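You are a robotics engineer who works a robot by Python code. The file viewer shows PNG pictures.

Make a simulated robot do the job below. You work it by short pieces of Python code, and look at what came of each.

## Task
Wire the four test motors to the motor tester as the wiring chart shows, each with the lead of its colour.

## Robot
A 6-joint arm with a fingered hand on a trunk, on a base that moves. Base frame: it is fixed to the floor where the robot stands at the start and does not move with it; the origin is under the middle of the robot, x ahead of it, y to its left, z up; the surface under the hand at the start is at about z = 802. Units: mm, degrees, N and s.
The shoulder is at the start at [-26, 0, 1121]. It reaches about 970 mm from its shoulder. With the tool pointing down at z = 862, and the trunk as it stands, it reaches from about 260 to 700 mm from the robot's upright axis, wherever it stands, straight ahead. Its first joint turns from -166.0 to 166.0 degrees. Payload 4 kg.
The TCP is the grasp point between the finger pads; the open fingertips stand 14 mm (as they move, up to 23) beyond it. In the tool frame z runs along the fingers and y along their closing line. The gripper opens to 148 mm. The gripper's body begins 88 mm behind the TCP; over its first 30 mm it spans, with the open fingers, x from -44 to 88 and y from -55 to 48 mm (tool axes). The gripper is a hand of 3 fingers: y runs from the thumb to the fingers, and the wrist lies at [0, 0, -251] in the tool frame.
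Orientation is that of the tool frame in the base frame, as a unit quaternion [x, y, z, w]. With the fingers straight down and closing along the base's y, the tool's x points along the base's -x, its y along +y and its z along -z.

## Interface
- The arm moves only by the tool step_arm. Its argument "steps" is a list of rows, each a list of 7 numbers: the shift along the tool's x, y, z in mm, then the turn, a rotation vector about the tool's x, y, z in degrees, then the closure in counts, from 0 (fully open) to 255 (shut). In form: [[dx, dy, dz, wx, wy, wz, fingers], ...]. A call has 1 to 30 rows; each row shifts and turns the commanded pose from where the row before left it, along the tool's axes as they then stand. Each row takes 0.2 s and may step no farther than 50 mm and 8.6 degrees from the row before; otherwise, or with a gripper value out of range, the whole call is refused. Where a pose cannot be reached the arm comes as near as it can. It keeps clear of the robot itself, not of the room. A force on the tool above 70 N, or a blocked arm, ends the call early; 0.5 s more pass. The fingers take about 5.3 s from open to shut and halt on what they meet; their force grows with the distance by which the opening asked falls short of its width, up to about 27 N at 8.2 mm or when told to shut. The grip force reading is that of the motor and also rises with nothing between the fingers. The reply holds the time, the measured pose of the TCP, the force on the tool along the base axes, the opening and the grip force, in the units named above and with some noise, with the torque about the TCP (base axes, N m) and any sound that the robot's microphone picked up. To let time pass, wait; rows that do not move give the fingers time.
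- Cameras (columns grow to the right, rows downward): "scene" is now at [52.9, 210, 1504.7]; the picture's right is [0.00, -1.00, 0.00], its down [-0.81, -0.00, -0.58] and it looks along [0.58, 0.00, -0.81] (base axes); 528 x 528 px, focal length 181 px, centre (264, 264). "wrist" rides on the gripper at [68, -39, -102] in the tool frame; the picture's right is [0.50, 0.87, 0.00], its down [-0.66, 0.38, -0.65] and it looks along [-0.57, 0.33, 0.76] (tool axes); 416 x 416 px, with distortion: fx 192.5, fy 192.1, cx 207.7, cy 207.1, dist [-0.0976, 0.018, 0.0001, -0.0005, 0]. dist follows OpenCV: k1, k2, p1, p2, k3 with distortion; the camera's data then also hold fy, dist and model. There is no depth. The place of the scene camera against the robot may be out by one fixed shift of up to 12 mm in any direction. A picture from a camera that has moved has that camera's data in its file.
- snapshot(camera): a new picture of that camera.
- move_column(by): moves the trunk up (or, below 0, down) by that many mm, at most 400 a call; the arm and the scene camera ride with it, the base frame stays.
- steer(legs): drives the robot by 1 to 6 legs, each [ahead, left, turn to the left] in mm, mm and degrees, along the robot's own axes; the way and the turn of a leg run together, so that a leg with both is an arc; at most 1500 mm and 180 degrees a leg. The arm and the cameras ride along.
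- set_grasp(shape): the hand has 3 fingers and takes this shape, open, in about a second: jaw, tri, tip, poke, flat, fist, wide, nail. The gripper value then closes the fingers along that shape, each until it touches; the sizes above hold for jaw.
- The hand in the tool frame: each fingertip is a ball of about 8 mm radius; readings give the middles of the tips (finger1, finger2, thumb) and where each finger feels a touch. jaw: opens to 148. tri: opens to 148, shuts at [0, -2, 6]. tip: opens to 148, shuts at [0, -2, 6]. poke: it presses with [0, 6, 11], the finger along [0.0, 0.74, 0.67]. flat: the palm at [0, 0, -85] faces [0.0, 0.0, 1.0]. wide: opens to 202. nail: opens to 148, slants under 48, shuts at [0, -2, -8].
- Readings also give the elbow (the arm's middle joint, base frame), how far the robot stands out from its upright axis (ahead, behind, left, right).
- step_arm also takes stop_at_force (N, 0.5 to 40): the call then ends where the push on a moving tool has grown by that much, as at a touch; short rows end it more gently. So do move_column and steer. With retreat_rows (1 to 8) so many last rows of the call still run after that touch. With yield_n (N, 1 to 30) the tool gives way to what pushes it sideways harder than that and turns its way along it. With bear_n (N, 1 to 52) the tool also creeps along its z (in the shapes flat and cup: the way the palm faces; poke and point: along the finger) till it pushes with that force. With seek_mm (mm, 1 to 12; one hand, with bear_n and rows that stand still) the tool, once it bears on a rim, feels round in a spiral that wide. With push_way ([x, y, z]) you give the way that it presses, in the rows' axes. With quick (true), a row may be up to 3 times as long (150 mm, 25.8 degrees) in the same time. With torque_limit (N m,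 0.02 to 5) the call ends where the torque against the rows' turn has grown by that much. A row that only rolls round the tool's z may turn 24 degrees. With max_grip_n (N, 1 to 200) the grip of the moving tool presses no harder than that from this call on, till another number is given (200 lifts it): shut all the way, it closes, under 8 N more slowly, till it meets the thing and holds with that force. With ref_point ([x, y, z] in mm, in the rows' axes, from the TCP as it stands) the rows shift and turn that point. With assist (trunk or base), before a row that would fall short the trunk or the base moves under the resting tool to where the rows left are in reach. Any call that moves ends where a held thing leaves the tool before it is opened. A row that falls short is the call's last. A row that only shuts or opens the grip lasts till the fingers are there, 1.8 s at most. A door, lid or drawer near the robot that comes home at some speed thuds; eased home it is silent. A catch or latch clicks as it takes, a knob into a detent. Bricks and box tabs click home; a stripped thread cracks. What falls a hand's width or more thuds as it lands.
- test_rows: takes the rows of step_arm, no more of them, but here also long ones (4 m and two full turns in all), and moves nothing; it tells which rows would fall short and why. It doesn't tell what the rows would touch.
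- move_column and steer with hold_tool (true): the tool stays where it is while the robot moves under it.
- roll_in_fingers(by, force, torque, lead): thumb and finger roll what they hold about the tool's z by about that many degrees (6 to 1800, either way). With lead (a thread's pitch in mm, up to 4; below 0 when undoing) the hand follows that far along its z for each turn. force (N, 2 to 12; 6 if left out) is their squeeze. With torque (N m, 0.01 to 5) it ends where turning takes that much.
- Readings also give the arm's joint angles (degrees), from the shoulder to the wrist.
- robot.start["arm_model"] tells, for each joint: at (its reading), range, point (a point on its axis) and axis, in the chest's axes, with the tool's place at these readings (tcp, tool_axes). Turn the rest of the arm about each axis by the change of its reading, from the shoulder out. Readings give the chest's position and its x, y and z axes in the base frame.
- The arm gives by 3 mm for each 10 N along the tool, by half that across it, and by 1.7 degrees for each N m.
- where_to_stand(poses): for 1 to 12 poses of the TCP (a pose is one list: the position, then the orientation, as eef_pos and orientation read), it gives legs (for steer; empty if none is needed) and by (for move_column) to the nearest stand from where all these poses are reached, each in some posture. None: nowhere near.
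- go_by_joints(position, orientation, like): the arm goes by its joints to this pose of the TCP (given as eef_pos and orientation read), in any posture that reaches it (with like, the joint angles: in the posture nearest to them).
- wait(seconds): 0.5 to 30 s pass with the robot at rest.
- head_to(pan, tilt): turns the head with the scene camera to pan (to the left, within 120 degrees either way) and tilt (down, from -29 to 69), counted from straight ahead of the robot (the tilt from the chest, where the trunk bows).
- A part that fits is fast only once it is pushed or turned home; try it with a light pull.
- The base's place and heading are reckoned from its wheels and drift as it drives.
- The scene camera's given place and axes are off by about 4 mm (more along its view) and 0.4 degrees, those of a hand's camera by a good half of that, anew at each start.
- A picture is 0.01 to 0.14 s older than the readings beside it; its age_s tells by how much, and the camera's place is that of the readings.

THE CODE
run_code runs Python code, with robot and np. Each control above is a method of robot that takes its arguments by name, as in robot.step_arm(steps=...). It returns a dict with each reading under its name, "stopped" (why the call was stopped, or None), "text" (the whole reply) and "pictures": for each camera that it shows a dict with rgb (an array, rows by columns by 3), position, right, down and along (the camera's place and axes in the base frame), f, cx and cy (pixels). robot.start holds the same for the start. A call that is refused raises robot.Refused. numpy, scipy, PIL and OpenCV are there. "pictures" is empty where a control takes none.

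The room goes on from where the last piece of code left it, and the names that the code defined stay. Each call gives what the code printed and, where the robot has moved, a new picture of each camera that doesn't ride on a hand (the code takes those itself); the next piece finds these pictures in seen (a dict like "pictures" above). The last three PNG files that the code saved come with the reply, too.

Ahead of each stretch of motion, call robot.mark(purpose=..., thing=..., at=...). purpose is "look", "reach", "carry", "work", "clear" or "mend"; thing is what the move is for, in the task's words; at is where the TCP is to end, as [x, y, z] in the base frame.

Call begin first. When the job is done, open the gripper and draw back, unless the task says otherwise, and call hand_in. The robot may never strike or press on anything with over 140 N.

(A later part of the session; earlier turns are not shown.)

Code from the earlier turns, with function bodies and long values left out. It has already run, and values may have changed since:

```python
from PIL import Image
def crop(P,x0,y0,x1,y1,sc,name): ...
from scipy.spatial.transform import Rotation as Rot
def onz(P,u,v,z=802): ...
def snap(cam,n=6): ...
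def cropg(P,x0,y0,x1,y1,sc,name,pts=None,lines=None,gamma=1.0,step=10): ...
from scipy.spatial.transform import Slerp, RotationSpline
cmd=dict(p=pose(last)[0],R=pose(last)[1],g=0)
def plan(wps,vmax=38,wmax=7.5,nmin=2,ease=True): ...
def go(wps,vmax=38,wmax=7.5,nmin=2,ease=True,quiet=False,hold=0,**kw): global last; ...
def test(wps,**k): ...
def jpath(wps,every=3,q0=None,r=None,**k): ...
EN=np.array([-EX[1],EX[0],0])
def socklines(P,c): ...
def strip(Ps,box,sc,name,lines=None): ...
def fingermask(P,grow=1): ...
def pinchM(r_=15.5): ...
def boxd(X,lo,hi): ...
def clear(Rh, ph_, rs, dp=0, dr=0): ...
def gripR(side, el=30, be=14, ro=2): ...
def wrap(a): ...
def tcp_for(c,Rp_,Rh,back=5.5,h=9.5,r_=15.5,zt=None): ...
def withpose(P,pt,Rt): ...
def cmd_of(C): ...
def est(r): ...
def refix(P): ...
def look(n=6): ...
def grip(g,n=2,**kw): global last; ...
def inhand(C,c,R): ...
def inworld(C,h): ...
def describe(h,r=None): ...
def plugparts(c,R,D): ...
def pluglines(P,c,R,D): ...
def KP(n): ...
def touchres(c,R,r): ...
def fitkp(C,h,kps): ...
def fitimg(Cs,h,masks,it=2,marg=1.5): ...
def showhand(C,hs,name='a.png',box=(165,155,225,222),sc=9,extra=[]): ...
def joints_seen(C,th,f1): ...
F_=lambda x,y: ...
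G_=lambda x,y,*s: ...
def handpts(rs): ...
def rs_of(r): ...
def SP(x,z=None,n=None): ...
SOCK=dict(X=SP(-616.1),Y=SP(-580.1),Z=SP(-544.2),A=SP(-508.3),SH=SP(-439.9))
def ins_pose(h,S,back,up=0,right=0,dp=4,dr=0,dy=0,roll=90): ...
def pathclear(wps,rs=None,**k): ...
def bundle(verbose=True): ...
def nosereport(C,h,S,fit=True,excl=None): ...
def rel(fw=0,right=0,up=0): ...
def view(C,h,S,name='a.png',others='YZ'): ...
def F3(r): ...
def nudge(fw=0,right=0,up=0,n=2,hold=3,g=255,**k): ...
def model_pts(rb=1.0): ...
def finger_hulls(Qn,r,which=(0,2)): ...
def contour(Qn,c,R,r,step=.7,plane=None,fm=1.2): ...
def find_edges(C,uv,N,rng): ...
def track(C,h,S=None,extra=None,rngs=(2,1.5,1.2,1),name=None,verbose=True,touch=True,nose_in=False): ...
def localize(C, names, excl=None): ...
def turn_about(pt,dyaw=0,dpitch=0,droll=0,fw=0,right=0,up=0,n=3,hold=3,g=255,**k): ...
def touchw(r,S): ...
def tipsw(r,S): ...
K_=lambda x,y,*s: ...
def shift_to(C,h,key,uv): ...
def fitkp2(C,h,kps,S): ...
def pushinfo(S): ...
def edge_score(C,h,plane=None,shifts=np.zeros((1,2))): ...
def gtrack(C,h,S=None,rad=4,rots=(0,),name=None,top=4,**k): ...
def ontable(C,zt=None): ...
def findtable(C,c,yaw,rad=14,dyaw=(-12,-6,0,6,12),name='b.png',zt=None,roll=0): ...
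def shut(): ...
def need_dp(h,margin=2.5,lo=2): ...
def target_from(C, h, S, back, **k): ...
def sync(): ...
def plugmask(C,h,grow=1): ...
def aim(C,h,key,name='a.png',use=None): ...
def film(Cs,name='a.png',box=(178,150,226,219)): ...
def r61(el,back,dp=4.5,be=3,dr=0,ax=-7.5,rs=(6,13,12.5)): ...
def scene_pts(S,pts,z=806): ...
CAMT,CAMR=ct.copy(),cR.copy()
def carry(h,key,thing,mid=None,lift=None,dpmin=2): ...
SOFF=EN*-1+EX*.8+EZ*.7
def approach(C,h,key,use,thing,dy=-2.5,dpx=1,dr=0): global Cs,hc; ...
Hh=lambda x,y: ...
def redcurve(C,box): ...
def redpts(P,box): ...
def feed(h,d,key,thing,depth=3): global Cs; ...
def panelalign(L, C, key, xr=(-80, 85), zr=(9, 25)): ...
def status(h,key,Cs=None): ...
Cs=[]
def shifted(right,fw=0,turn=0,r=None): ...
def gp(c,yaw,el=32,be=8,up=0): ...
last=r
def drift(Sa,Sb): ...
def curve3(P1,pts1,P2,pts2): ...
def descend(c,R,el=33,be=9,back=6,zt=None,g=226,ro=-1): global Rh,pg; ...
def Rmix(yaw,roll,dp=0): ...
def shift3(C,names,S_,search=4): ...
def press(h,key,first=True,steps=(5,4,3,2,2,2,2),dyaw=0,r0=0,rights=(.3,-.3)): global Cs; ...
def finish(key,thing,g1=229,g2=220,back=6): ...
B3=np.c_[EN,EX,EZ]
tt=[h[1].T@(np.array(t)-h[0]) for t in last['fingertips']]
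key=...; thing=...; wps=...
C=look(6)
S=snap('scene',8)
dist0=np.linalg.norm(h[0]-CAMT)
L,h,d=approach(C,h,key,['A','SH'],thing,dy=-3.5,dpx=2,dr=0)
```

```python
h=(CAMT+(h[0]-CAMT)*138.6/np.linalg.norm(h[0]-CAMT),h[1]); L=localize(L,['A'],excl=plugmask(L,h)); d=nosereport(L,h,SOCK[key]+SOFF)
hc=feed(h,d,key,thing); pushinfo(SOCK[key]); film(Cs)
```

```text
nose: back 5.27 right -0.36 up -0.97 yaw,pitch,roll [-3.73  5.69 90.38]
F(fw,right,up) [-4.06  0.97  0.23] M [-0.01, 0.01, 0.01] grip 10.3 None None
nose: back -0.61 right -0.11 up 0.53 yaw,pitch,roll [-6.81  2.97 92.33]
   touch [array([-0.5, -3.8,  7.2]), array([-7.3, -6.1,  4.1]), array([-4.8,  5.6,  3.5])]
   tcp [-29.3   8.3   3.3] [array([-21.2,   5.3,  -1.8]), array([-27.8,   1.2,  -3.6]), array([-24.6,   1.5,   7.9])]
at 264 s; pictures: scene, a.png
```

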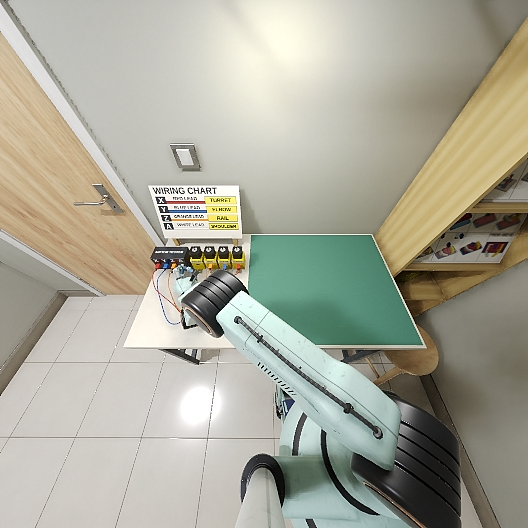

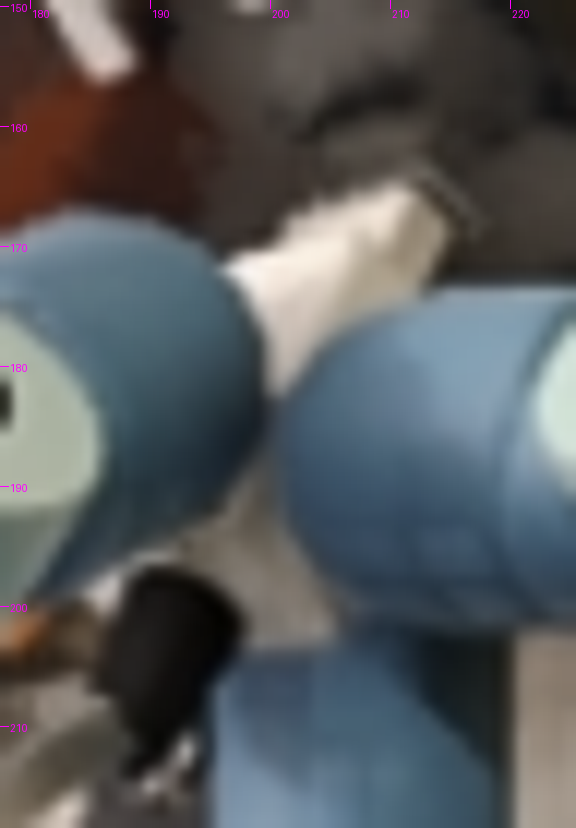

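```python
Cs=[]
r=turn_about(SOCK[key]-EN*10,droll=-2,fw=3,right=.8,n=3,hold=2,max_grip_n=200); hc=status(hc,key,Cs); pushinfo(SOCK[key]); film(Cs)
```

```text
F(fw,right,up) [-7.21  4.19  0.9 ] M [-0.04, -0.02, -0.02] grip 26.8 None [[-0.4, 5.3, 9.4], [-7.2, 4.3, 4.9], [-2.2, -7.9, 4.9]] {}
nose: back -1.43 right 0.10 up -0.08 yaw,pitch,roll [ 1.46  3.66 90.61]
   touch [array([ 1. , -4.7,  8. ]), array([-5.8, -6.2,  3.8]), array([-5.1,  6.9,  3. ])]
   tcp [-26.6  11.5   3.3] [array([-18.1,   9.3,  -3. ]), array([-25.2,   5.2,  -4. ]), array([-23.6,   4.6,   9.1])]
at 265 s; pictures: scene, a.png
```

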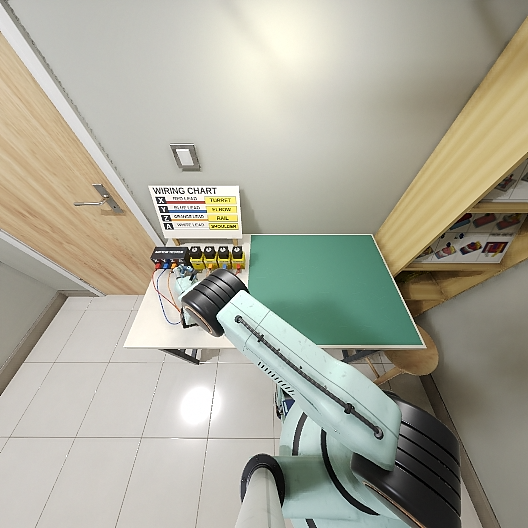

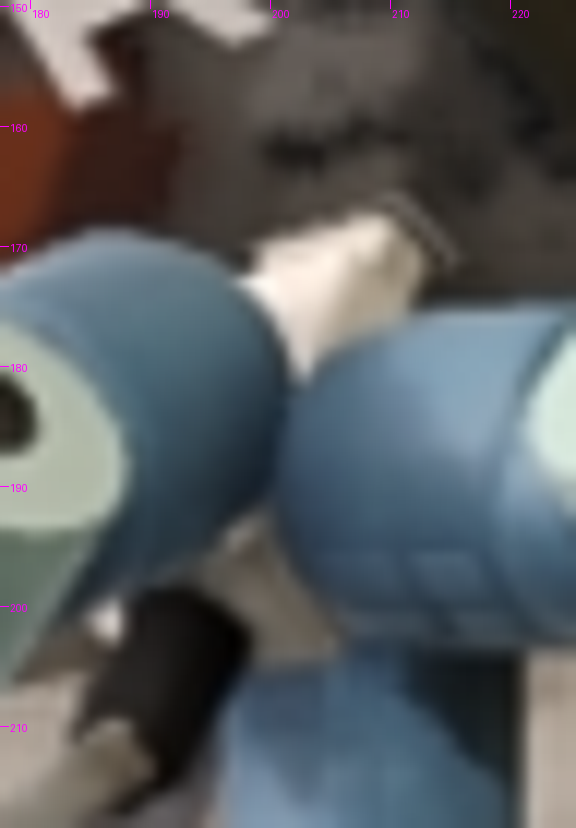

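```python
hc,ok=press(hc,key,first=False,steps=(5,4),dyaw=-3,rights=(.6,-.2))
```

```text
F(fw,right,up) [-14.52   6.57   0.43] M [-0.06, 0.05, 0.02] grip 26.4 None [[-1.4, 4.6, 7.8], [-5.2, 4.9, 5.3], [-2.5, -6.0, 4.8]] {}
nose: back -3.03 right -0.28 up -0.16 yaw,pitch,roll [ 4.11  5.71 87.97]
   touch [array([-0.4, -4. ,  7.7]), array([-4. , -5.6,  5.3]), array([-4.7,  5.5,  3.9])]
   tcp [-24.2  12.3   4.6] [array([-17.6,   9.8,  -1.2]), array([-21.4,   7.8,  -2.5]), array([-21.2,   5.9,   8.6])]
F(fw,right,up) [-14.46   5.47   0.6 ] M [-0.08, 0.02, 0.04] grip 27.2 None [[-1.2, 5.3, 7.4], [-6.1, 5.2, 5.5], [-2.5, -5.9, 4.1]] {}
nose: back -6.99 right 0.22 up -0.02 yaw,pitch,roll [-2.21  2.88 80.5 ]
   touch [array([-1.3, -4.6,  7.9]), array([-5.1, -5.8,  4.4]), array([-5.9,  5.9,  5.5])]
   tcp [-21.8  10.5   4.8] [array([-15.3,   8.8,  -1.5]), array([-19. ,   5.4,  -3. ]), array([-19.2,   4.5,   8.7])]
snapped False
at 268 s; pictures: scene, a.png
```

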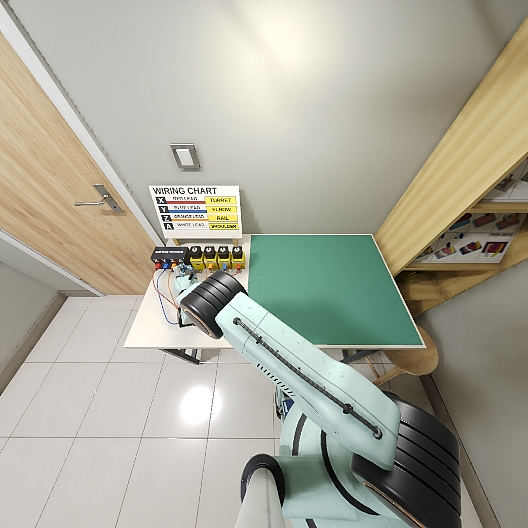

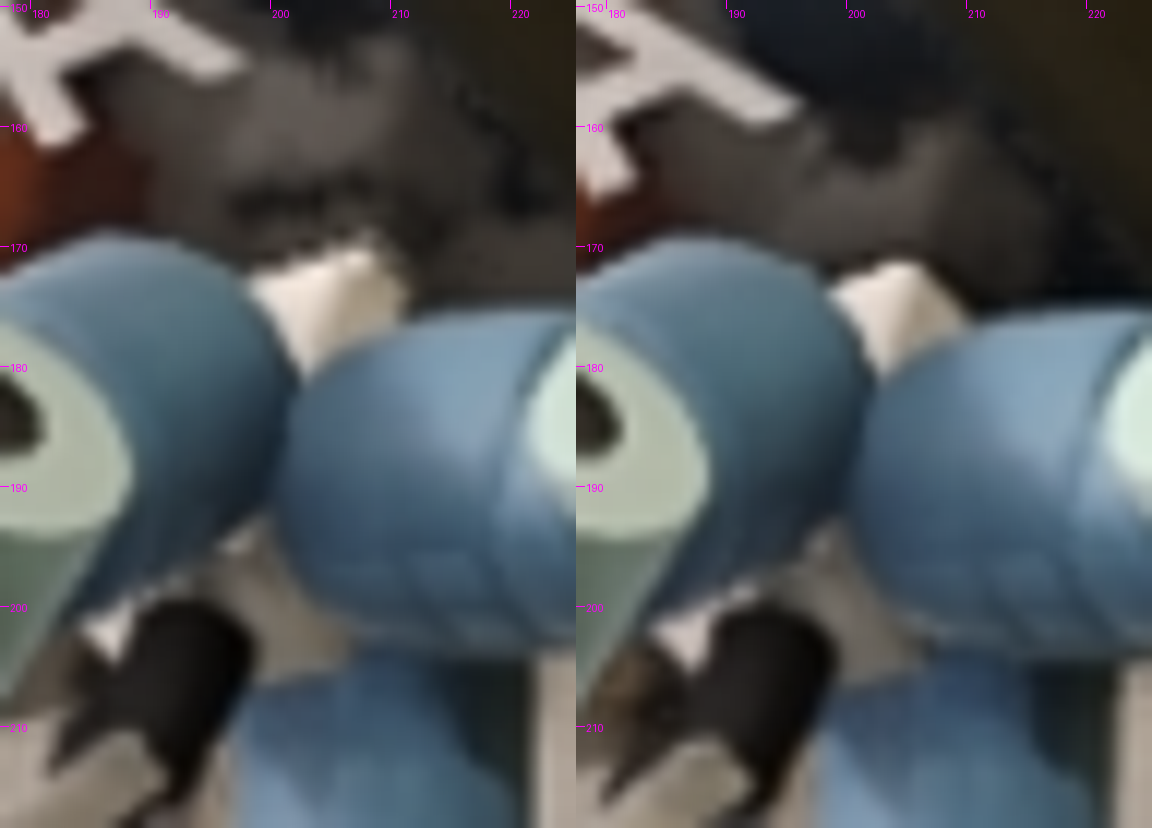

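```python
hc,ok=press(hc,key,first=False,steps=(3,2,2,2),rights=(-.2,-.2))
if ok: Cf=finish(key,thing,back=7)
S=snap('scene',8); crop(S,125,228,275,352,7,'c.png')
```

```text
F(fw,right,up) [-17.51   3.58   0.22] M [-0.03, -0.02, 0.0] grip 27.0 None [[-0.8, 4.8, 7.8], [-6.0, 4.9, 4.5], [-1.5, -6.3, 4.7]] {'heard': 'snap'}
nose: back -7.99 right 0.58 up 0.12 yaw,pitch,roll [-3.27  1.29 82.56]
   touch [array([-0.2, -4.3,  7.9]), array([-5.4, -5.7,  4.9]), array([-4.1,  6.3,  5.6])]
   tcp [-20.2  10.3   3.7] [array([-13.2,   8.6,  -2. ]), array([-18.3,   5.6,  -3.6]), array([-16.7,   4.8,   8.3])]
F(fw,right,up) [-21.34   6.18   0.52] M [-0.05, -0.02, 0.01] grip 26.9 None [[-0.5, 5.5, 8.2], [-5.5, 4.8, 4.5], [-2.7, -5.3, 4.9]] {}
nose: back -8.07 right -0.18 up 0.05 yaw,pitch,roll [ 1.22  0.42 90.91]
   touch [array([ 0.6, -4.3,  9.3]), array([-4.7, -5.2,  6.1]), array([-3.6,  5. ,  4.1])]
   tcp [-19.1  11.5   2.7] [array([-11.6,  10.2,  -3.6]), array([-17. ,   7.1,  -4.4]), array([-15.9,   5.3,   5.9])]
snapped True
F(fw,right,up) [ 4.11 -0.73 -0.58] M [-0.06, -0.06, -0.08] grip 26.9 None {}
   tcp [-21.4  10.4   1.6] [array([-14.2,   8.7,  -3.4]), array([-19.2,   5.6,  -6.2]), array([-17.7,   4.1,   5.7])]
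[-0.42  0.15  0.  ] None [array([-18.7,  25.1,  -2.8]), array([-32.1,  -1.1, -13.5]), array([-23.1,   0.3,  16.5])]
scores [0.8 0.8 0.8 0.8] edges 142 med 0.23 sd [0.19 0.13 0.41 1.94 0.65 0.66]
nose: back -7.79 right 0.94 up 0.04 yaw,pitch,roll [-2.92 -0.55 92.06]
at 274 s; pictures: scene, b.png, a.png, c.png
```

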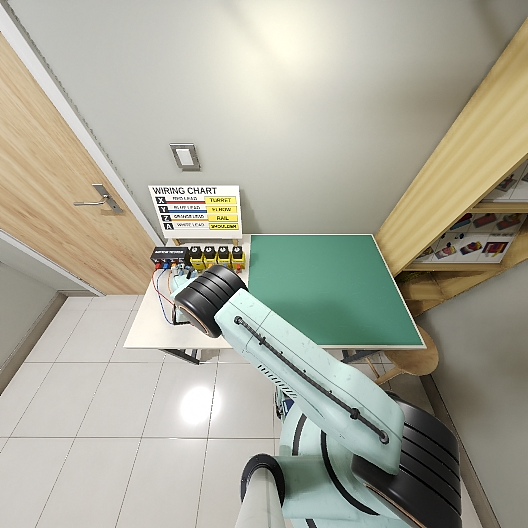

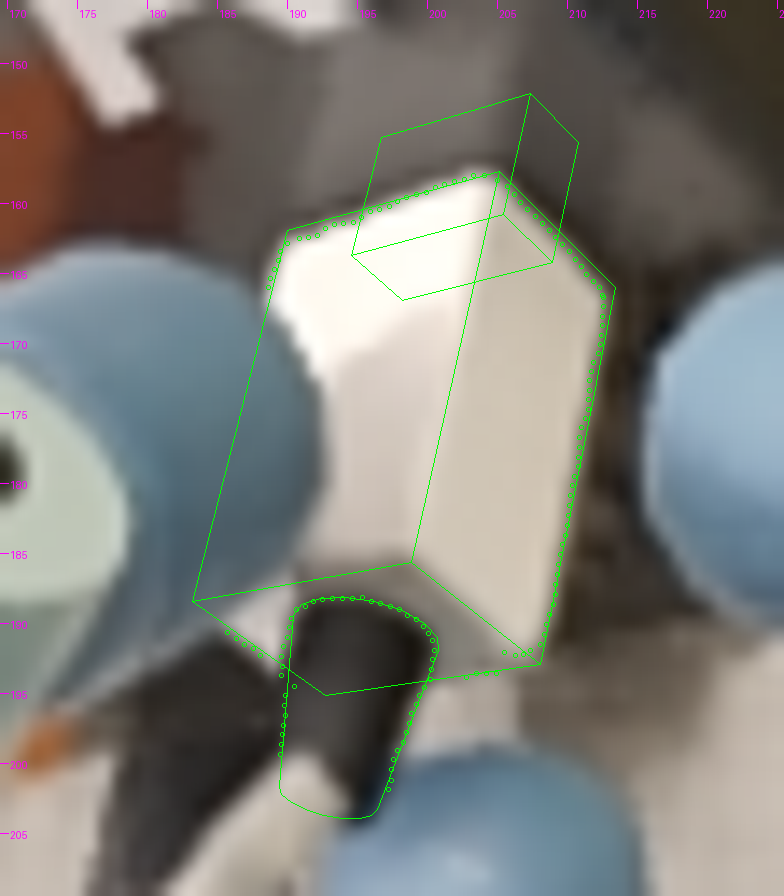

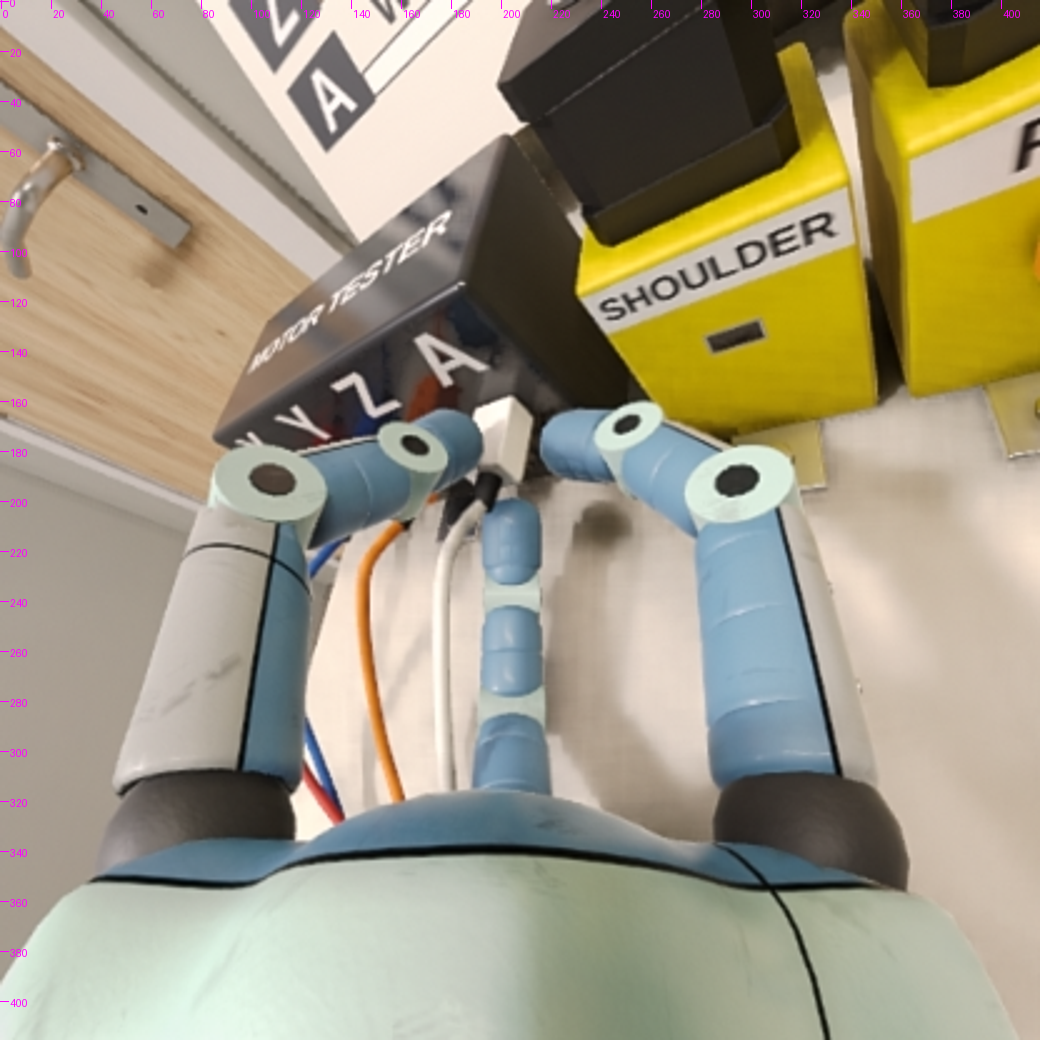

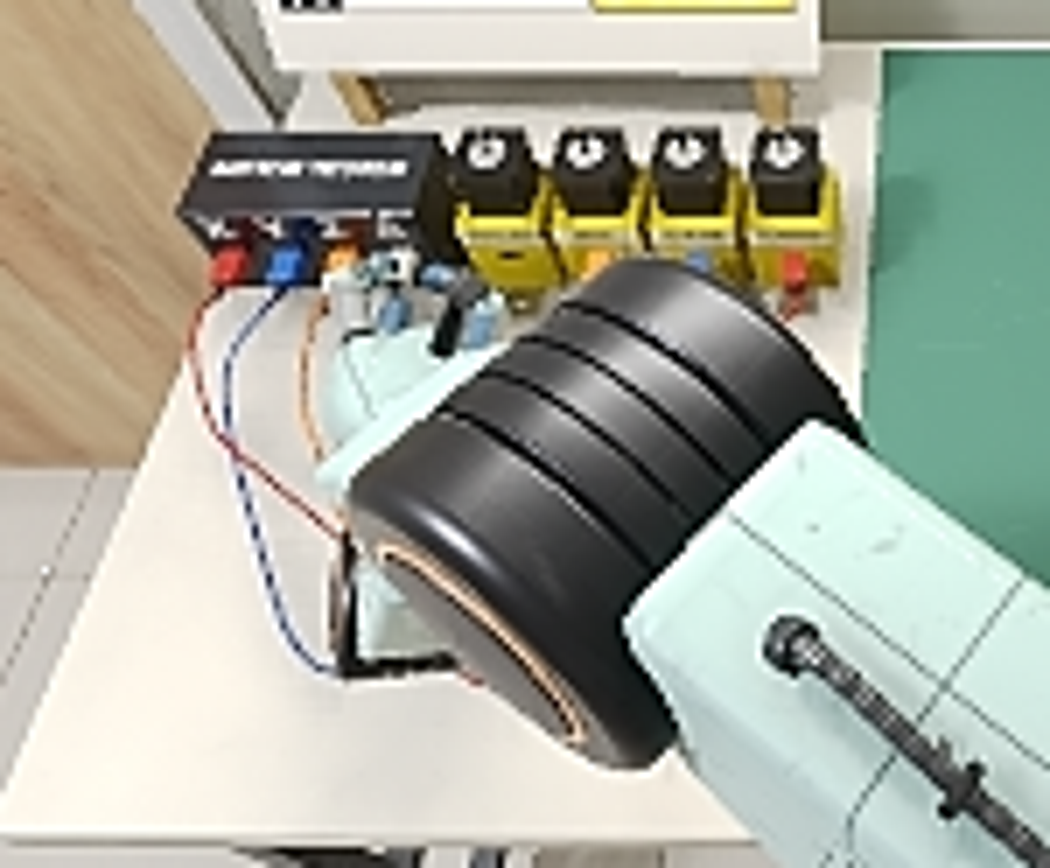

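```python
cF=np.array([520,320,809.]); yF=-68
pg,Rg=gp(cF,yF,32,8,up=20)
R0=cmd['R']; sl=Slerp([0,1],Rot.from_matrix([R0,Rg]))
w1=[(rel(-9,16,1),R0,218),(rel(-28,40,32),sl(.03).as_matrix(),215)]
r=go(w1,vmax=12,ease=False,quiet=True); print(F3(r),r.get('touch')); Ca2=look(6)
thing='free plug of the white lead'
robot.mark(purpose='reach',thing=thing,at=gp(cF,yF,32,8)[0].tolist())
w2=[(np.array([565,480,905.]),sl(.3).as_matrix(),215),(np.array([530,385,895.]),sl(.8).as_matrix(),215)]
pathclear(w2,vmax=26); jpath(w2,vmax=26); rr=test(w2,vmax=26)
if 'every row' in rr['text']:
    r=go(w2,vmax=26,hold=0); print(r['joint angles'])
    C=look(6); S=snap('scene',6); cropg(C,0,0,416,416,2.5,'a.png',step=20); cropg(Ca2,0,0,416,416,2.5,'c.png',step=20); Cf1=C
```

```text
[-0.2  -0.02 -0.1 ] None
table [42. 48. 58. 69. 74. 75. 75. 75. 74. 72. 70. 69.]
boxes [ 38.  43.  54.  64.  71.  78.  84.  91.  97. 102. 106. 106.]
0 [589. 538. 876.] [-57.  59.  95.  44. -59. 135.] 0.0
3 [572. 499. 901.] [-60.  50.  97.  70. -51. 111.] 0.0
6 [553. 449. 905.] [-61.  48.  90. 108. -56.  73.] 0.0
9 [536. 402. 900.] [-60.  54.  76. 129. -75.  49.] 0.0
11 [530. 385. 895.] [-58.  58.  69. 134. -84.  42.] 0.0
11 every row is in reach
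fingertips at the last pose, as now bent (base frame): [[534.0, 368.0, 905.0], [517.0, 383.0, 881.0], [548.0, 395.0, 889.0]]
{'stopped': None, 'time_s': 278.1, 'eef_pos': [529.6, 386.5, 896.7], 'force': [0.3, 0.3, 0.3], 'moment': [-0.02, 0.02, -0.03], 'finger_gap': 22.6, 'finger_force': 0.0, 'fingertips': [[16.3, 10.6, 6.5], [-17.0, 10.2, 6.1], [-0.5, -20.2, 6.2]]}
err [-0.4  1.5  1.7] [0.19 0.51 0.11]
[-58.3, 58.0, 0.0, 68.4, 134.8, -84.0, 41.2]
at 278 s; pictures: scene, a.png, c.png
```

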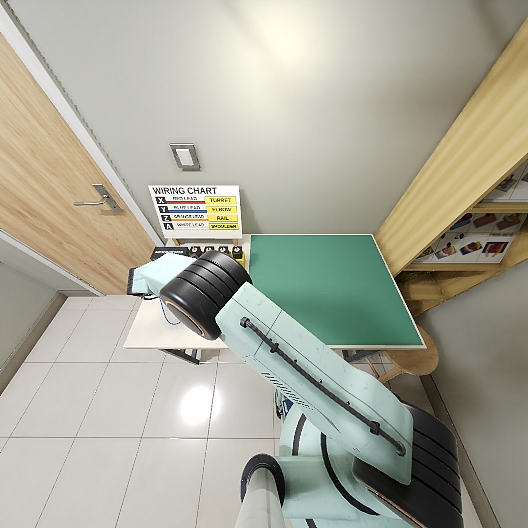

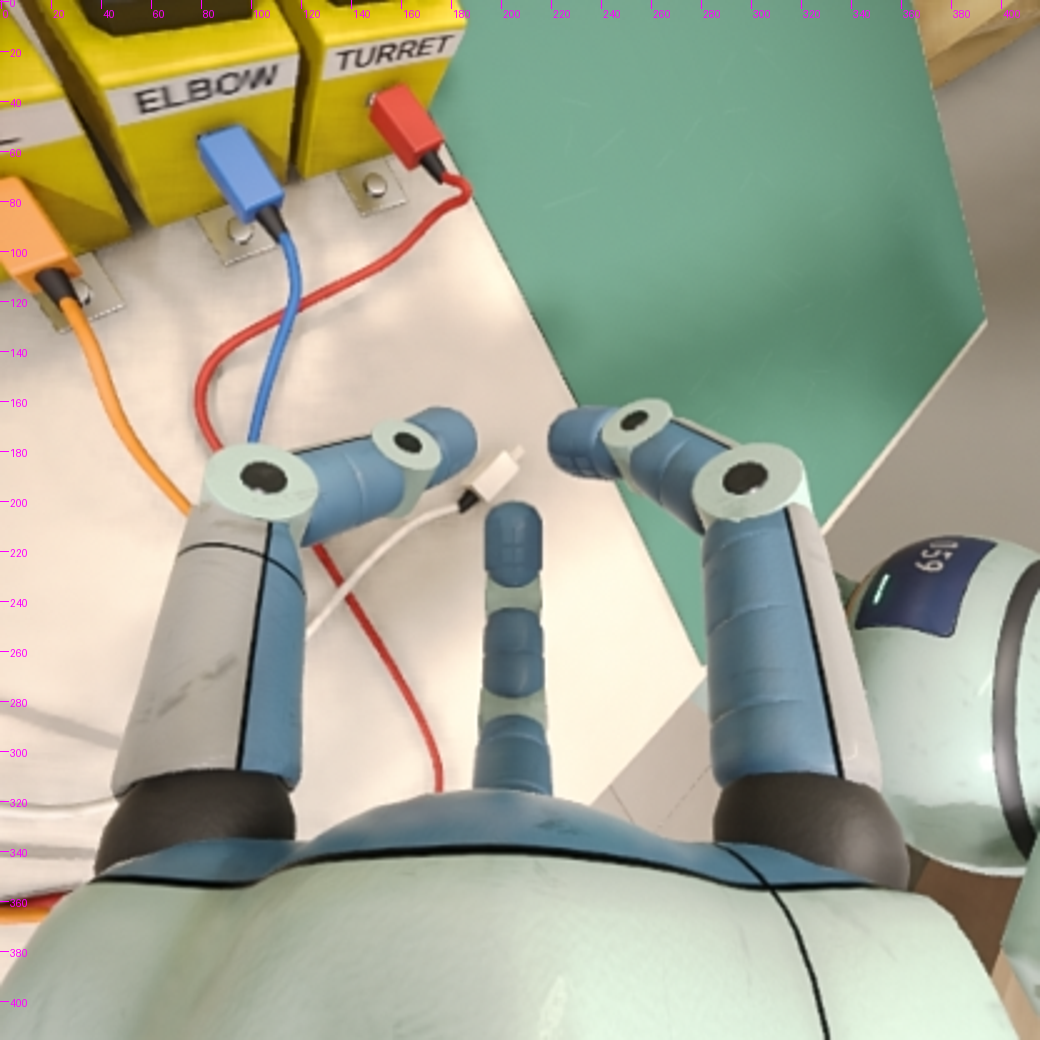

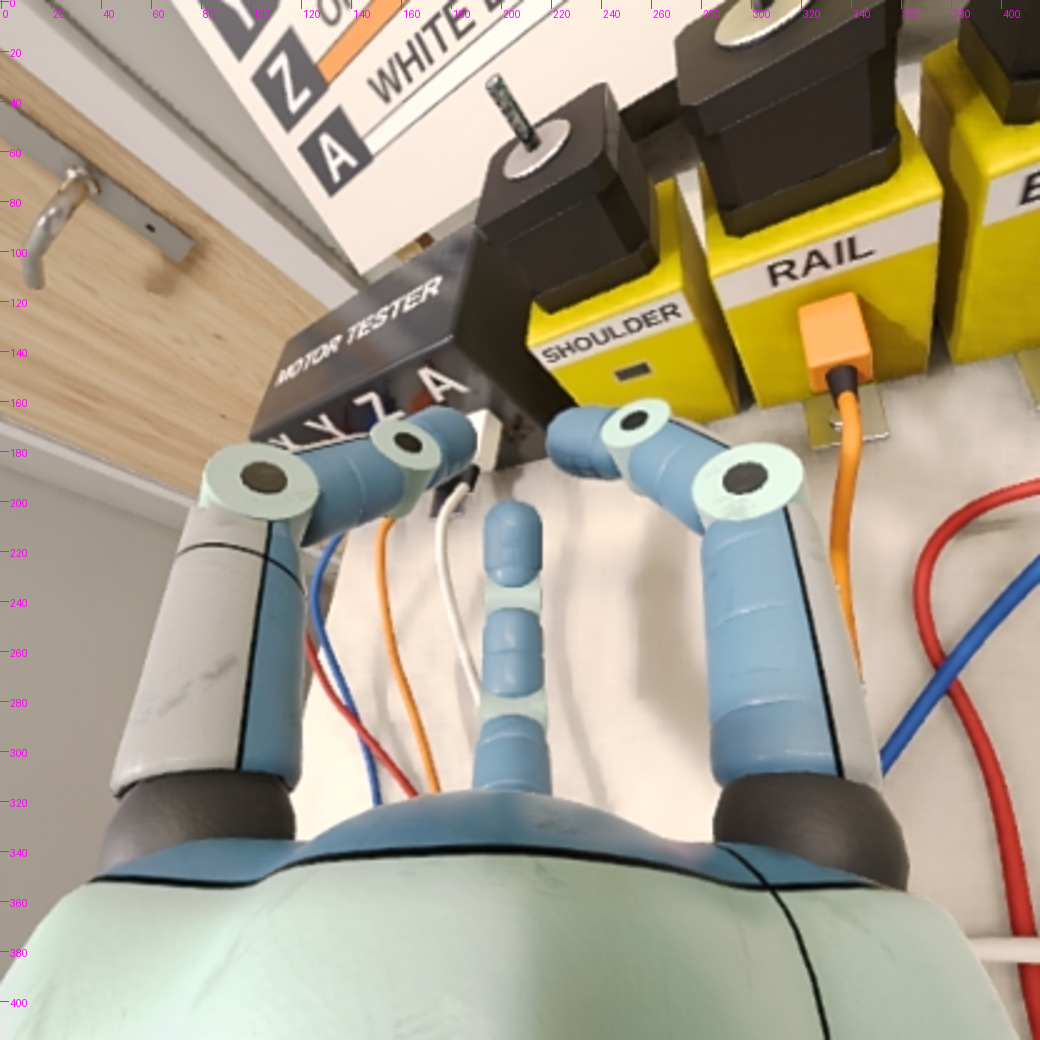

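```python
a=onz(C,186,200,809); b=onz(C,207,181,809); yF=np.degrees(np.arctan2(*(b-a)[1::-1])); cF=onz(C,197,190,809); print(cF,yF)
c,R=findtable(C,cF,yF,rad=6,dyaw=(-8,-4,0,4,8),name='b.png'); cfl,Rfl=findtable(C,cF,yF,rad=6,dyaw=(-8,-4,0,4,8),name='c.png',roll=90)
a_=C['rgbf'][170:215,175:220]; a_=((a_-150)/(250-150)*255).clip(0,255).astype(np.uint8); Image.fromarray(a_).resize((900,900),Image.BICUBIC).save('a.png')
print('red',[(R.T@(onz(C,u,v,804)-c)).round(0)[:2].tolist() for u,v in [(82,170),(128,222),(150,256),(170,290),(175,312)]])
Rh_=R@gripR(1,32,8,-1); pg_=tcp_for(c,R,Rh_,back=6,h=7.5,r_=15); H,rad,nm=handpts([15.5]*3); X=(H@Rh_.T+pg_-c)@R
print([(n_,X[nm==n_][[0,6]].round(0).tolist()) for n_ in ['f21','f22','th1','th2']])
Oc=curve3(Ca2,[(339,162),(341,175),(339,192),(335,215),(336,235),(342,262)],C,[(26,118),(33,130),(39,146),(44,163),(52,178),(64,192),(75,203)]); print(np.c_[((Oc[:,:3]-SOCK['RA'])@B3),Oc[:,3]].round(1))
```

```text
[522.04 348.8  809.  ] -75.08393829791933
scores [0.46 0.46 0.46 0.34 0.33] plug [522.24 350.8  808.92] yaw -71.1
scores [0.34 0.34 0.34 0.28 0.25] plug [523.26 349.3  807.19] yaw -68.3
red [[-70.0, 91.0], [-76.0, 27.0], [-86.0, -15.0], [-101.0, -60.0], [-116.0, -84.0]]
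[('f21', [[-30.0, -24.0, 2.0], [-60.0, -32.0, 13.0]]), ('f22', [[-60.0, -32.0, 13.0], [-96.0, -21.0, 40.0]]), ('th1', [[-25.0, 26.0, 8.0], [-50.0, 47.0, 13.0]]), ('th2', [[-50.0, 47.0, 13.0], [-86.0, 44.0, 41.0]])]
[[-28.8   0.3  -6.4   0.1]
 [-44.3  -0.5   2.2   0.1]
 [-58.5  -3.5   8.2   0.1]
 [-68.4  -7.4  -1.6   0.2]
 [-78.8  -8.3  -8.6   0. ]
 [-94.1  -6.9 -15.6   0.1]]
at 278 s; pictures: b.png, c.png, a.png
```

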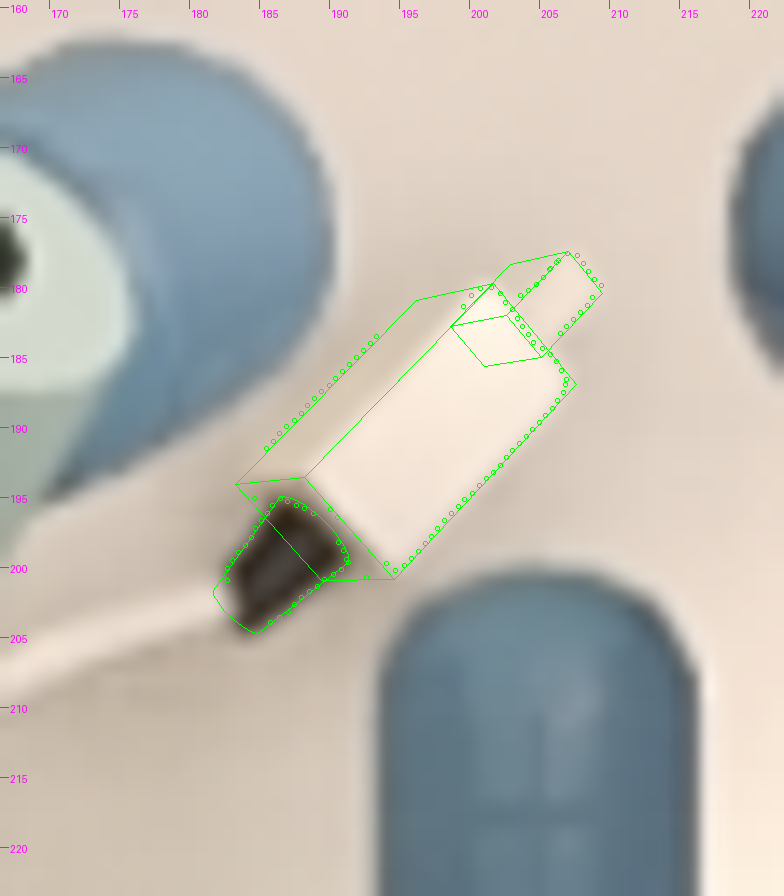

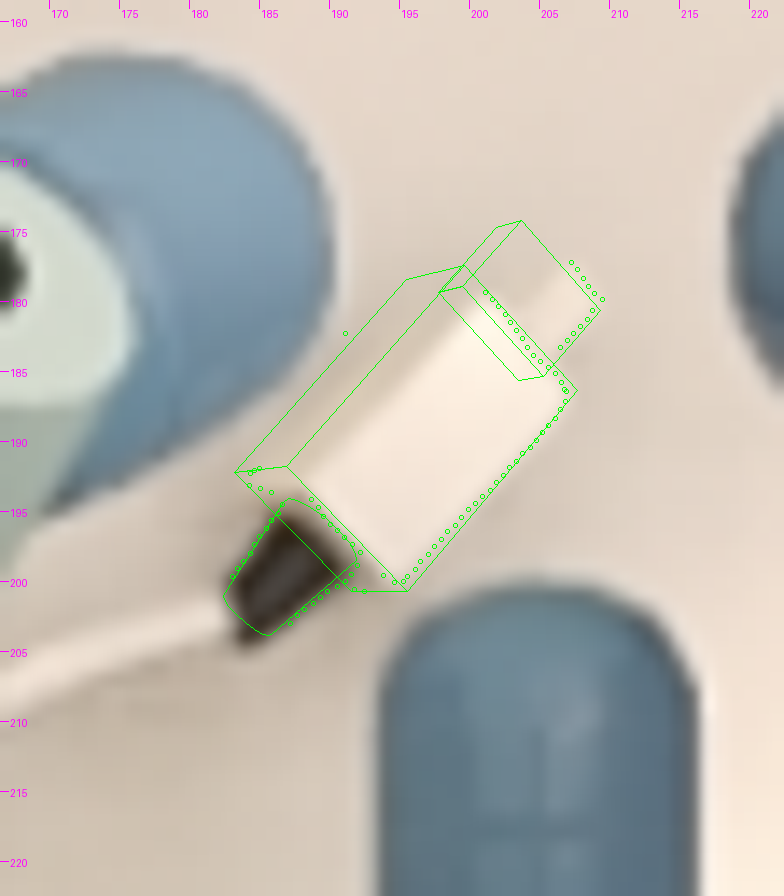

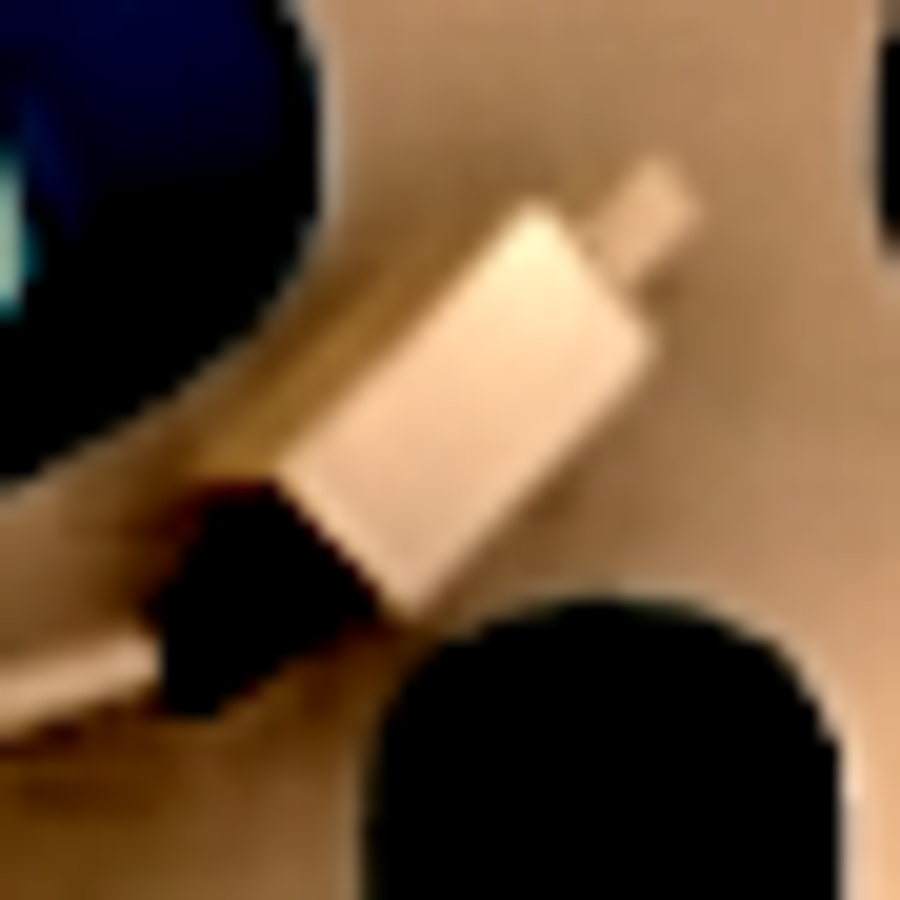

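```python
sync(); Rh_=R@gripR(1,32,9,-1); pg=tcp_for(c,R,Rh_,back=6,h=6.3,r_=15)
wps=[(pg+[0,6,40],Slerp([0,1],Rot.from_matrix([cmd['R'],Rh_]))(.85).as_matrix(),215),(pg+[0,0,15]+R[:,1]*1.5,Rh_,215)]
pathclear(wps,vmax=16); jpath(wps,vmax=16); rr=test(wps+[(pg,Rh_,226)],vmax=16)
if 'every row' in rr['text']:
    r=go(wps,vmax=16,hold=1); C=look(8); c1,R1=findtable(C,c,-71,rad=4,dyaw=(-4,0,4),name='c.png'); Cf2=C
    cmd['p']=(C['pt']+cmd['p'])/2
    if np.linalg.norm(c1-c)<3.5:
        c,R=c1,R1; C,h=descend(c,R,el=32,be=9,back=6); cropg(C,0,0,416,416,2.5,'a.png',step=20)
```

```text
table [71. 65. 52. 35. 19. 11.]
boxes [107. 108.  96.  74.  66.  63.]
0 [530. 385. 897.] [-58.  58.  69. 135. -84.  41.] 0.0
3 [520. 364. 858.] [ -55.   74.   46.  141. -104.   32.] 0.0
5 [521. 359. 833.] [ -54.   80.   38.  142. -107.   30.] 0.0
6 every row is in reach
fingertips at the last pose, as now bent (base frame): [[523.0, 343.0, 830.0], [504.0, 356.0, 805.0], [538.0, 362.0, 806.0]]
{'stopped': None, 'time_s': 279.5, 'eef_pos': [523.9, 358.2, 832.4], 'force': [-0.2, -0.1, -0.1], 'moment': [0.02, 0.0, 0.01], 'finger_gap': 22.6, 'finger_force': 0.0, 'fingertips': [[16.3, 10.6, 6.5], [-17.0, 10.2, 6.1], [-0.5, -20.2, 6.2]]}
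err [ 2.7  -0.66 -0.67] [-0.15 -0.48 -0.23]
scores [0.28 0.28 0.28 0.18 0.14] plug [523.19 351.7  808.95] yaw -71.1
down True [-0.26 -0.14  0.02] [None, [-9.3, 2.7, 5.5], [-3.6, -10.3, 6.9]] [0.0, 1.3, 0.3] [-0.01, -0.01, -0.04]
scores [0.31 0.31 0.31 0.2  0.2 ] plug [523.88 351.24 808.96] yaw -75.4
tips in plug frame [array([ 3.77, -2.29, 18.55]), array([ -8.13, -13.68,   0.81]), array([-6.48, 12.12,  0.27])]
touch in plug frame [None, array([-7.93, -8.14,  0.35]), array([-6.38,  5.93, -1.36])]
el 31.8 beta 3.9 pinch line [0.08 1.   0.03]
at 282 s; pictures: scene, c.png, b.png, a.png
```

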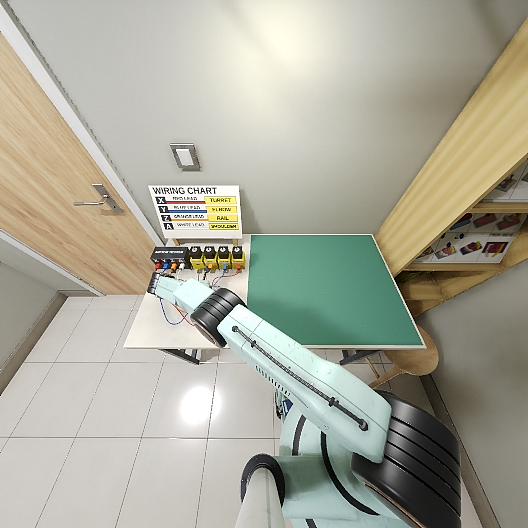

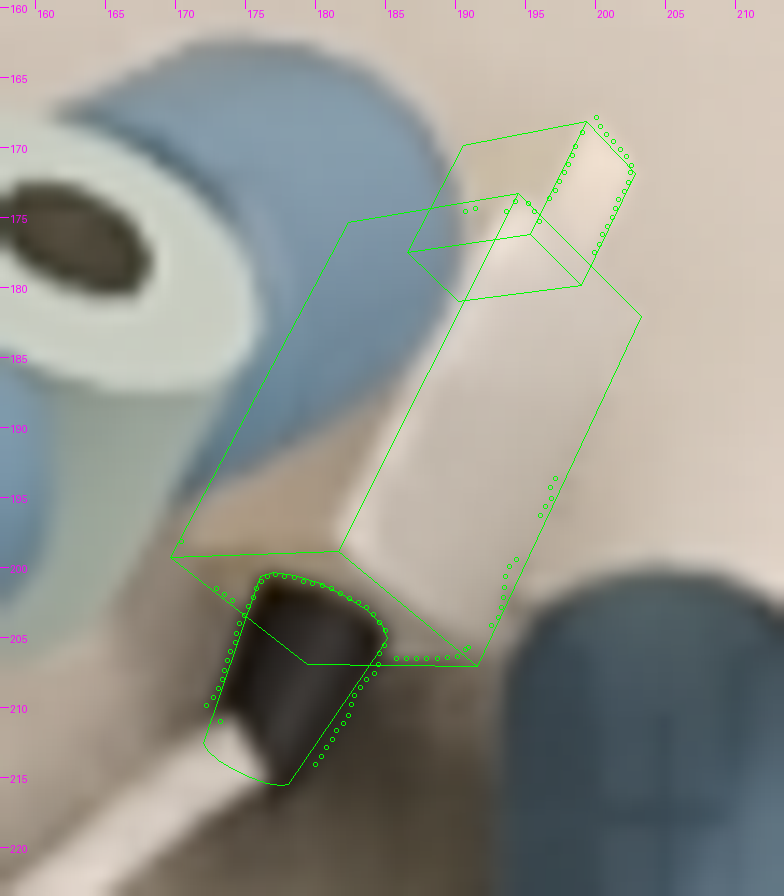

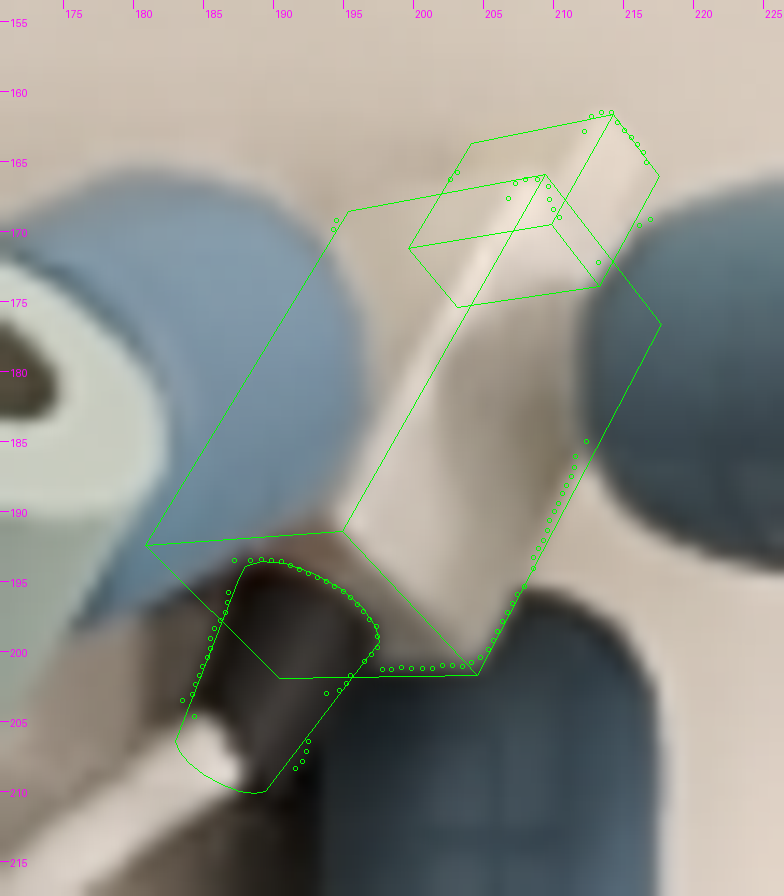

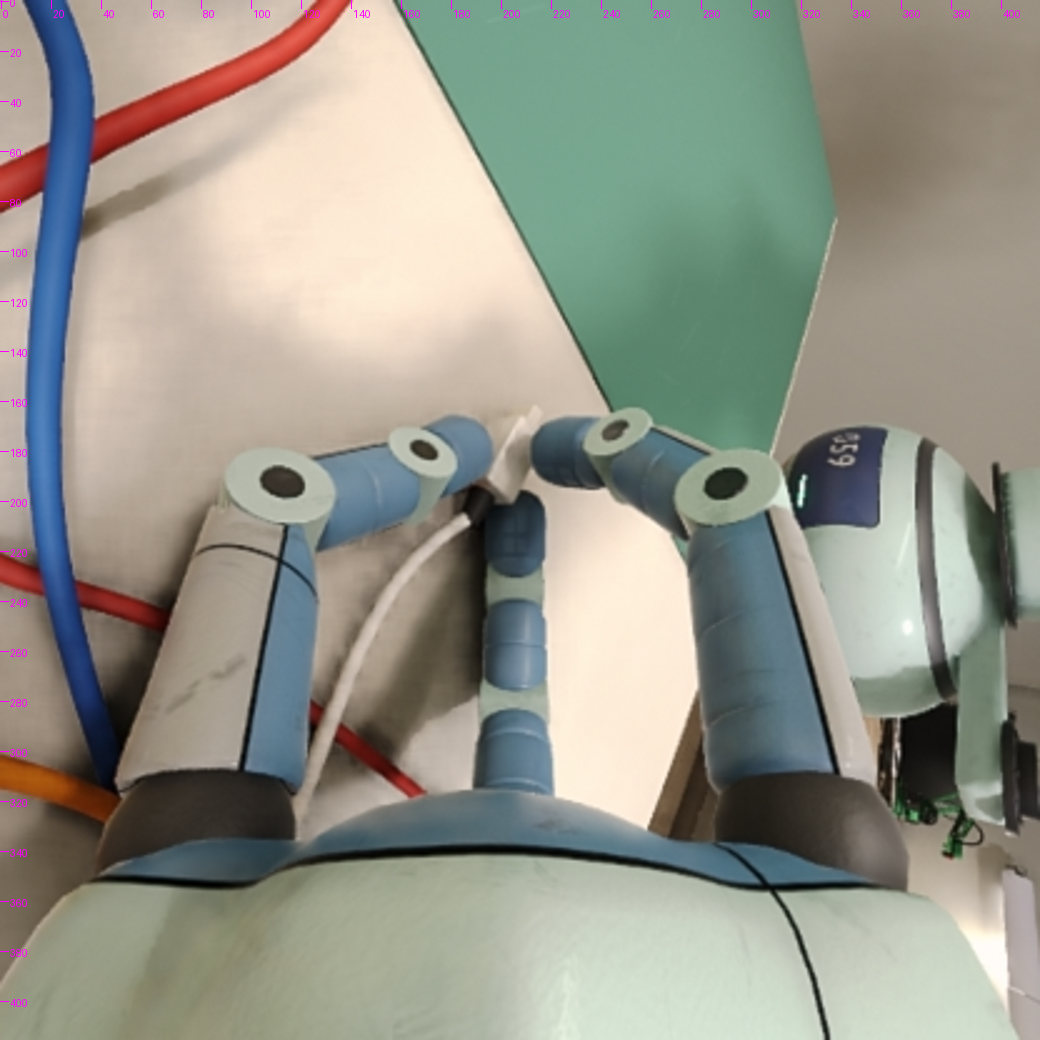

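```python
shut(); C=look(6); h=gtrack(C,h,rad=4,rots=(-4,0,4),name='b.png'); describe(h)
tt=[h[1].T@(np.array(t)-h[0]) for t in last['fingertips']]
if abs(tt[1][2]+tt[2][2])/2<4.2 and (tt[1][0]+tt[2][0])/2>-9.8:
    key='SH'; thing='white lead to the SHOULDER motor'
    robot.mark(purpose='carry',thing=thing,at=ins_pose(h,SOCK[key],3,dp=5)[0].tolist())
    p0=cmd['p']; R0=cmd['R']
    r=go([(p0+[0,0,12],R0,255),(p0+[-1,3,30],R0,255)],vmax=8,ease=False,quiet=True)
    C=look(6); h=gtrack(C,h,rad=3,rots=(-4,0,4),name='b.png'); describe(h); print(need_dp(h),last['finger_force'])
    pa,Ra=ins_pose(h,SOCK[key],18,24,dp=7,dy=-5,dr=-1.5); R0=cmd['R']; sl=Slerp([0,1],Rot.from_matrix([R0,Ra])); print(pa)
    wps=[(np.array([520,376,880.]),sl(.14).as_matrix(),255),(np.array([535,432,900.]),sl(.52).as_matrix(),255),(np.array([572,490,896.]),sl(.88).as_matrix(),255),(pa,Ra,255)]
    pathclear(wps,vmax=22,wmax=6); jpath(wps,vmax=22,wmax=6); rr=test(wps,vmax=22,wmax=6)
    if 'every row' in rr['text'] and last['finger_force']>4:
        r=go(wps,vmax=22,wmax=6,hold=1); sync()
        C=look(6); h=gtrack(C,h,rad=3,rots=(-4,0,4),name='b.png'); describe(h); print(need_dp(h),np.linalg.norm(h[0]-CAMT)); Cs1=C
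S=snap('scene',8); crop(S,125,228,275,352,7,'c.png'); cropg(C,0,0,416,416,2.5,'a.png',step=20,lines=socklines(C,SOCK['SH']))
```

```text
{'stopped': None, 'time_s': 283.4, 'eef_pos': [520.8, 359.2, 817.4], 'force': [-1.1, 0.8, 0.7], 'moment': [0.02, 0.01, -0.01], 'finger_gap': 13.8, 'finger_force': 7.3, 'fingertips': [[6.0, 3.3, 2.1], [-10.0, 8.4, 5.0], [-0.3, -13.2, 4.6]]}
{'mean force': [0.13, -0.16, 0.33], 'touch': [[1.1, 4.0, 9.6], [-7.1, 3.0, 4.9], [-1.2, -8.0, 4.6]]}
scores [0.23 0.23 0.22 0.22] edges 84 med 0.12 sd [0.36 0.25 0.59 3.46 0.76 0.77]
tips in plug frame [array([-4.09,  0.04, 14.96]), array([ -9.46, -12.12,   4.29]), array([-8.01, 11.38,  1.76])]
touch in plug frame [array([-0.39, -3.77,  7.71]), array([-8.84, -6.03,  4.  ]), array([-7.67,  6.39,  3.44])]
el 33.0 beta 8.7 pinch line [ 0.13  0.99 -0.03]
scores [0.35 0.35 0.35 0.35] edges 95 med 0.14 sd [0.32 0.21 0.55 2.4  0.7  0.62]
tips in plug frame [array([-3.99, -0.65, 14.85]), array([ -9.96, -11.91,   2.84]), array([-7.91, 11.2 ,  2.11])]
touch in plug frame [array([-2.25, -2.02,  7.99]), array([-9.33, -5.41,  2.66]), array([-7.3 ,  5.25,  2.99])]
el 32.8 beta 6.5 pinch line [0.12 0.99 0.01]
2.0 7.7
[602.43 514.89 870.09]
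table [27. 34. 47. 58. 63. 67. 70. 73. 75. 75. 75. 75. 73. 72. 70. 68. 58. 43. 35.]
boxes [ 65.  71.  87. 106. 118. 120. 118. 115. 112. 108. 105. 100.  95.  89.  81.  71.  56.  39.  30.]
0 [520. 362. 846.] [ -55.   79.   38.  141. -109.   30.] 0.0
3 [520. 375. 879.] [-57.  63.  62. 139. -91.  40.] 0.0
6 [524. 400. 894.] [-60.  52.  80. 129. -72.  53.] 0.0
9 [534. 429. 900.] [-62.  46.  94. 110. -56.  73.] 0.0
12 [547. 457. 899.] [-61.  45. 104.  78. -50. 103.] 0.0
15 [570. 487. 896.] [-56.  50. 107.  45. -57. 132.] 0.0
18 [602. 515. 870.] [-51.  60. 101.  25. -67. 145.] 0.0
18 every row is in reach
fingertips at the last pose, as now bent (base frame): [[607.0, 511.0, 869.0], [599.0, 524.0, 859.0], [605.0, 525.0, 881.0]]
{'stopped': None, 'time_s': 288.7, 'eef_pos': [600.8, 517.7, 871.7], 'force': [-0.4, 0.4, -0.6], 'moment': [0.04, 0.0, 0.03], 'finger_gap': 13.5, 'finger_force': 10.1, 'fingertips': [[5.1, 3.6, 2.6], [-10.9, 6.6, 4.8], [-0.3, -13.2, 4.6]]}
{'touch': [[-0.1, 1.3, 7.4], [-8.1, 2.4, 4.8], [-1.7, -8.9, 4.5]]}
err [-1.63  2.81  1.61] [0.15 0.05 0.39]
scores [0.55 0.55 0.54 0.5 ] edges 102 med 0.26 sd [0.35 0.19 0.6  1.33 0.58 0.39]
tips in plug frame [array([-4.21, -1.22, 14.39]), array([ -9.  , -11.65,   2.64]), array([-8.5 , 10.8 ,  2.04])]
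touch in plug frame [array([-2.93, -1.91,  7.09]), array([-8.61, -6.62,  2.9 ]), array([-8.32,  6.36,  2.91])]
el 30.2 beta 2.8 pinch line [ 0.05  1.   -0.  ]
4.5 139.602196281205
at 289 s; pictures: scene, b.png, c.png, a.png
```

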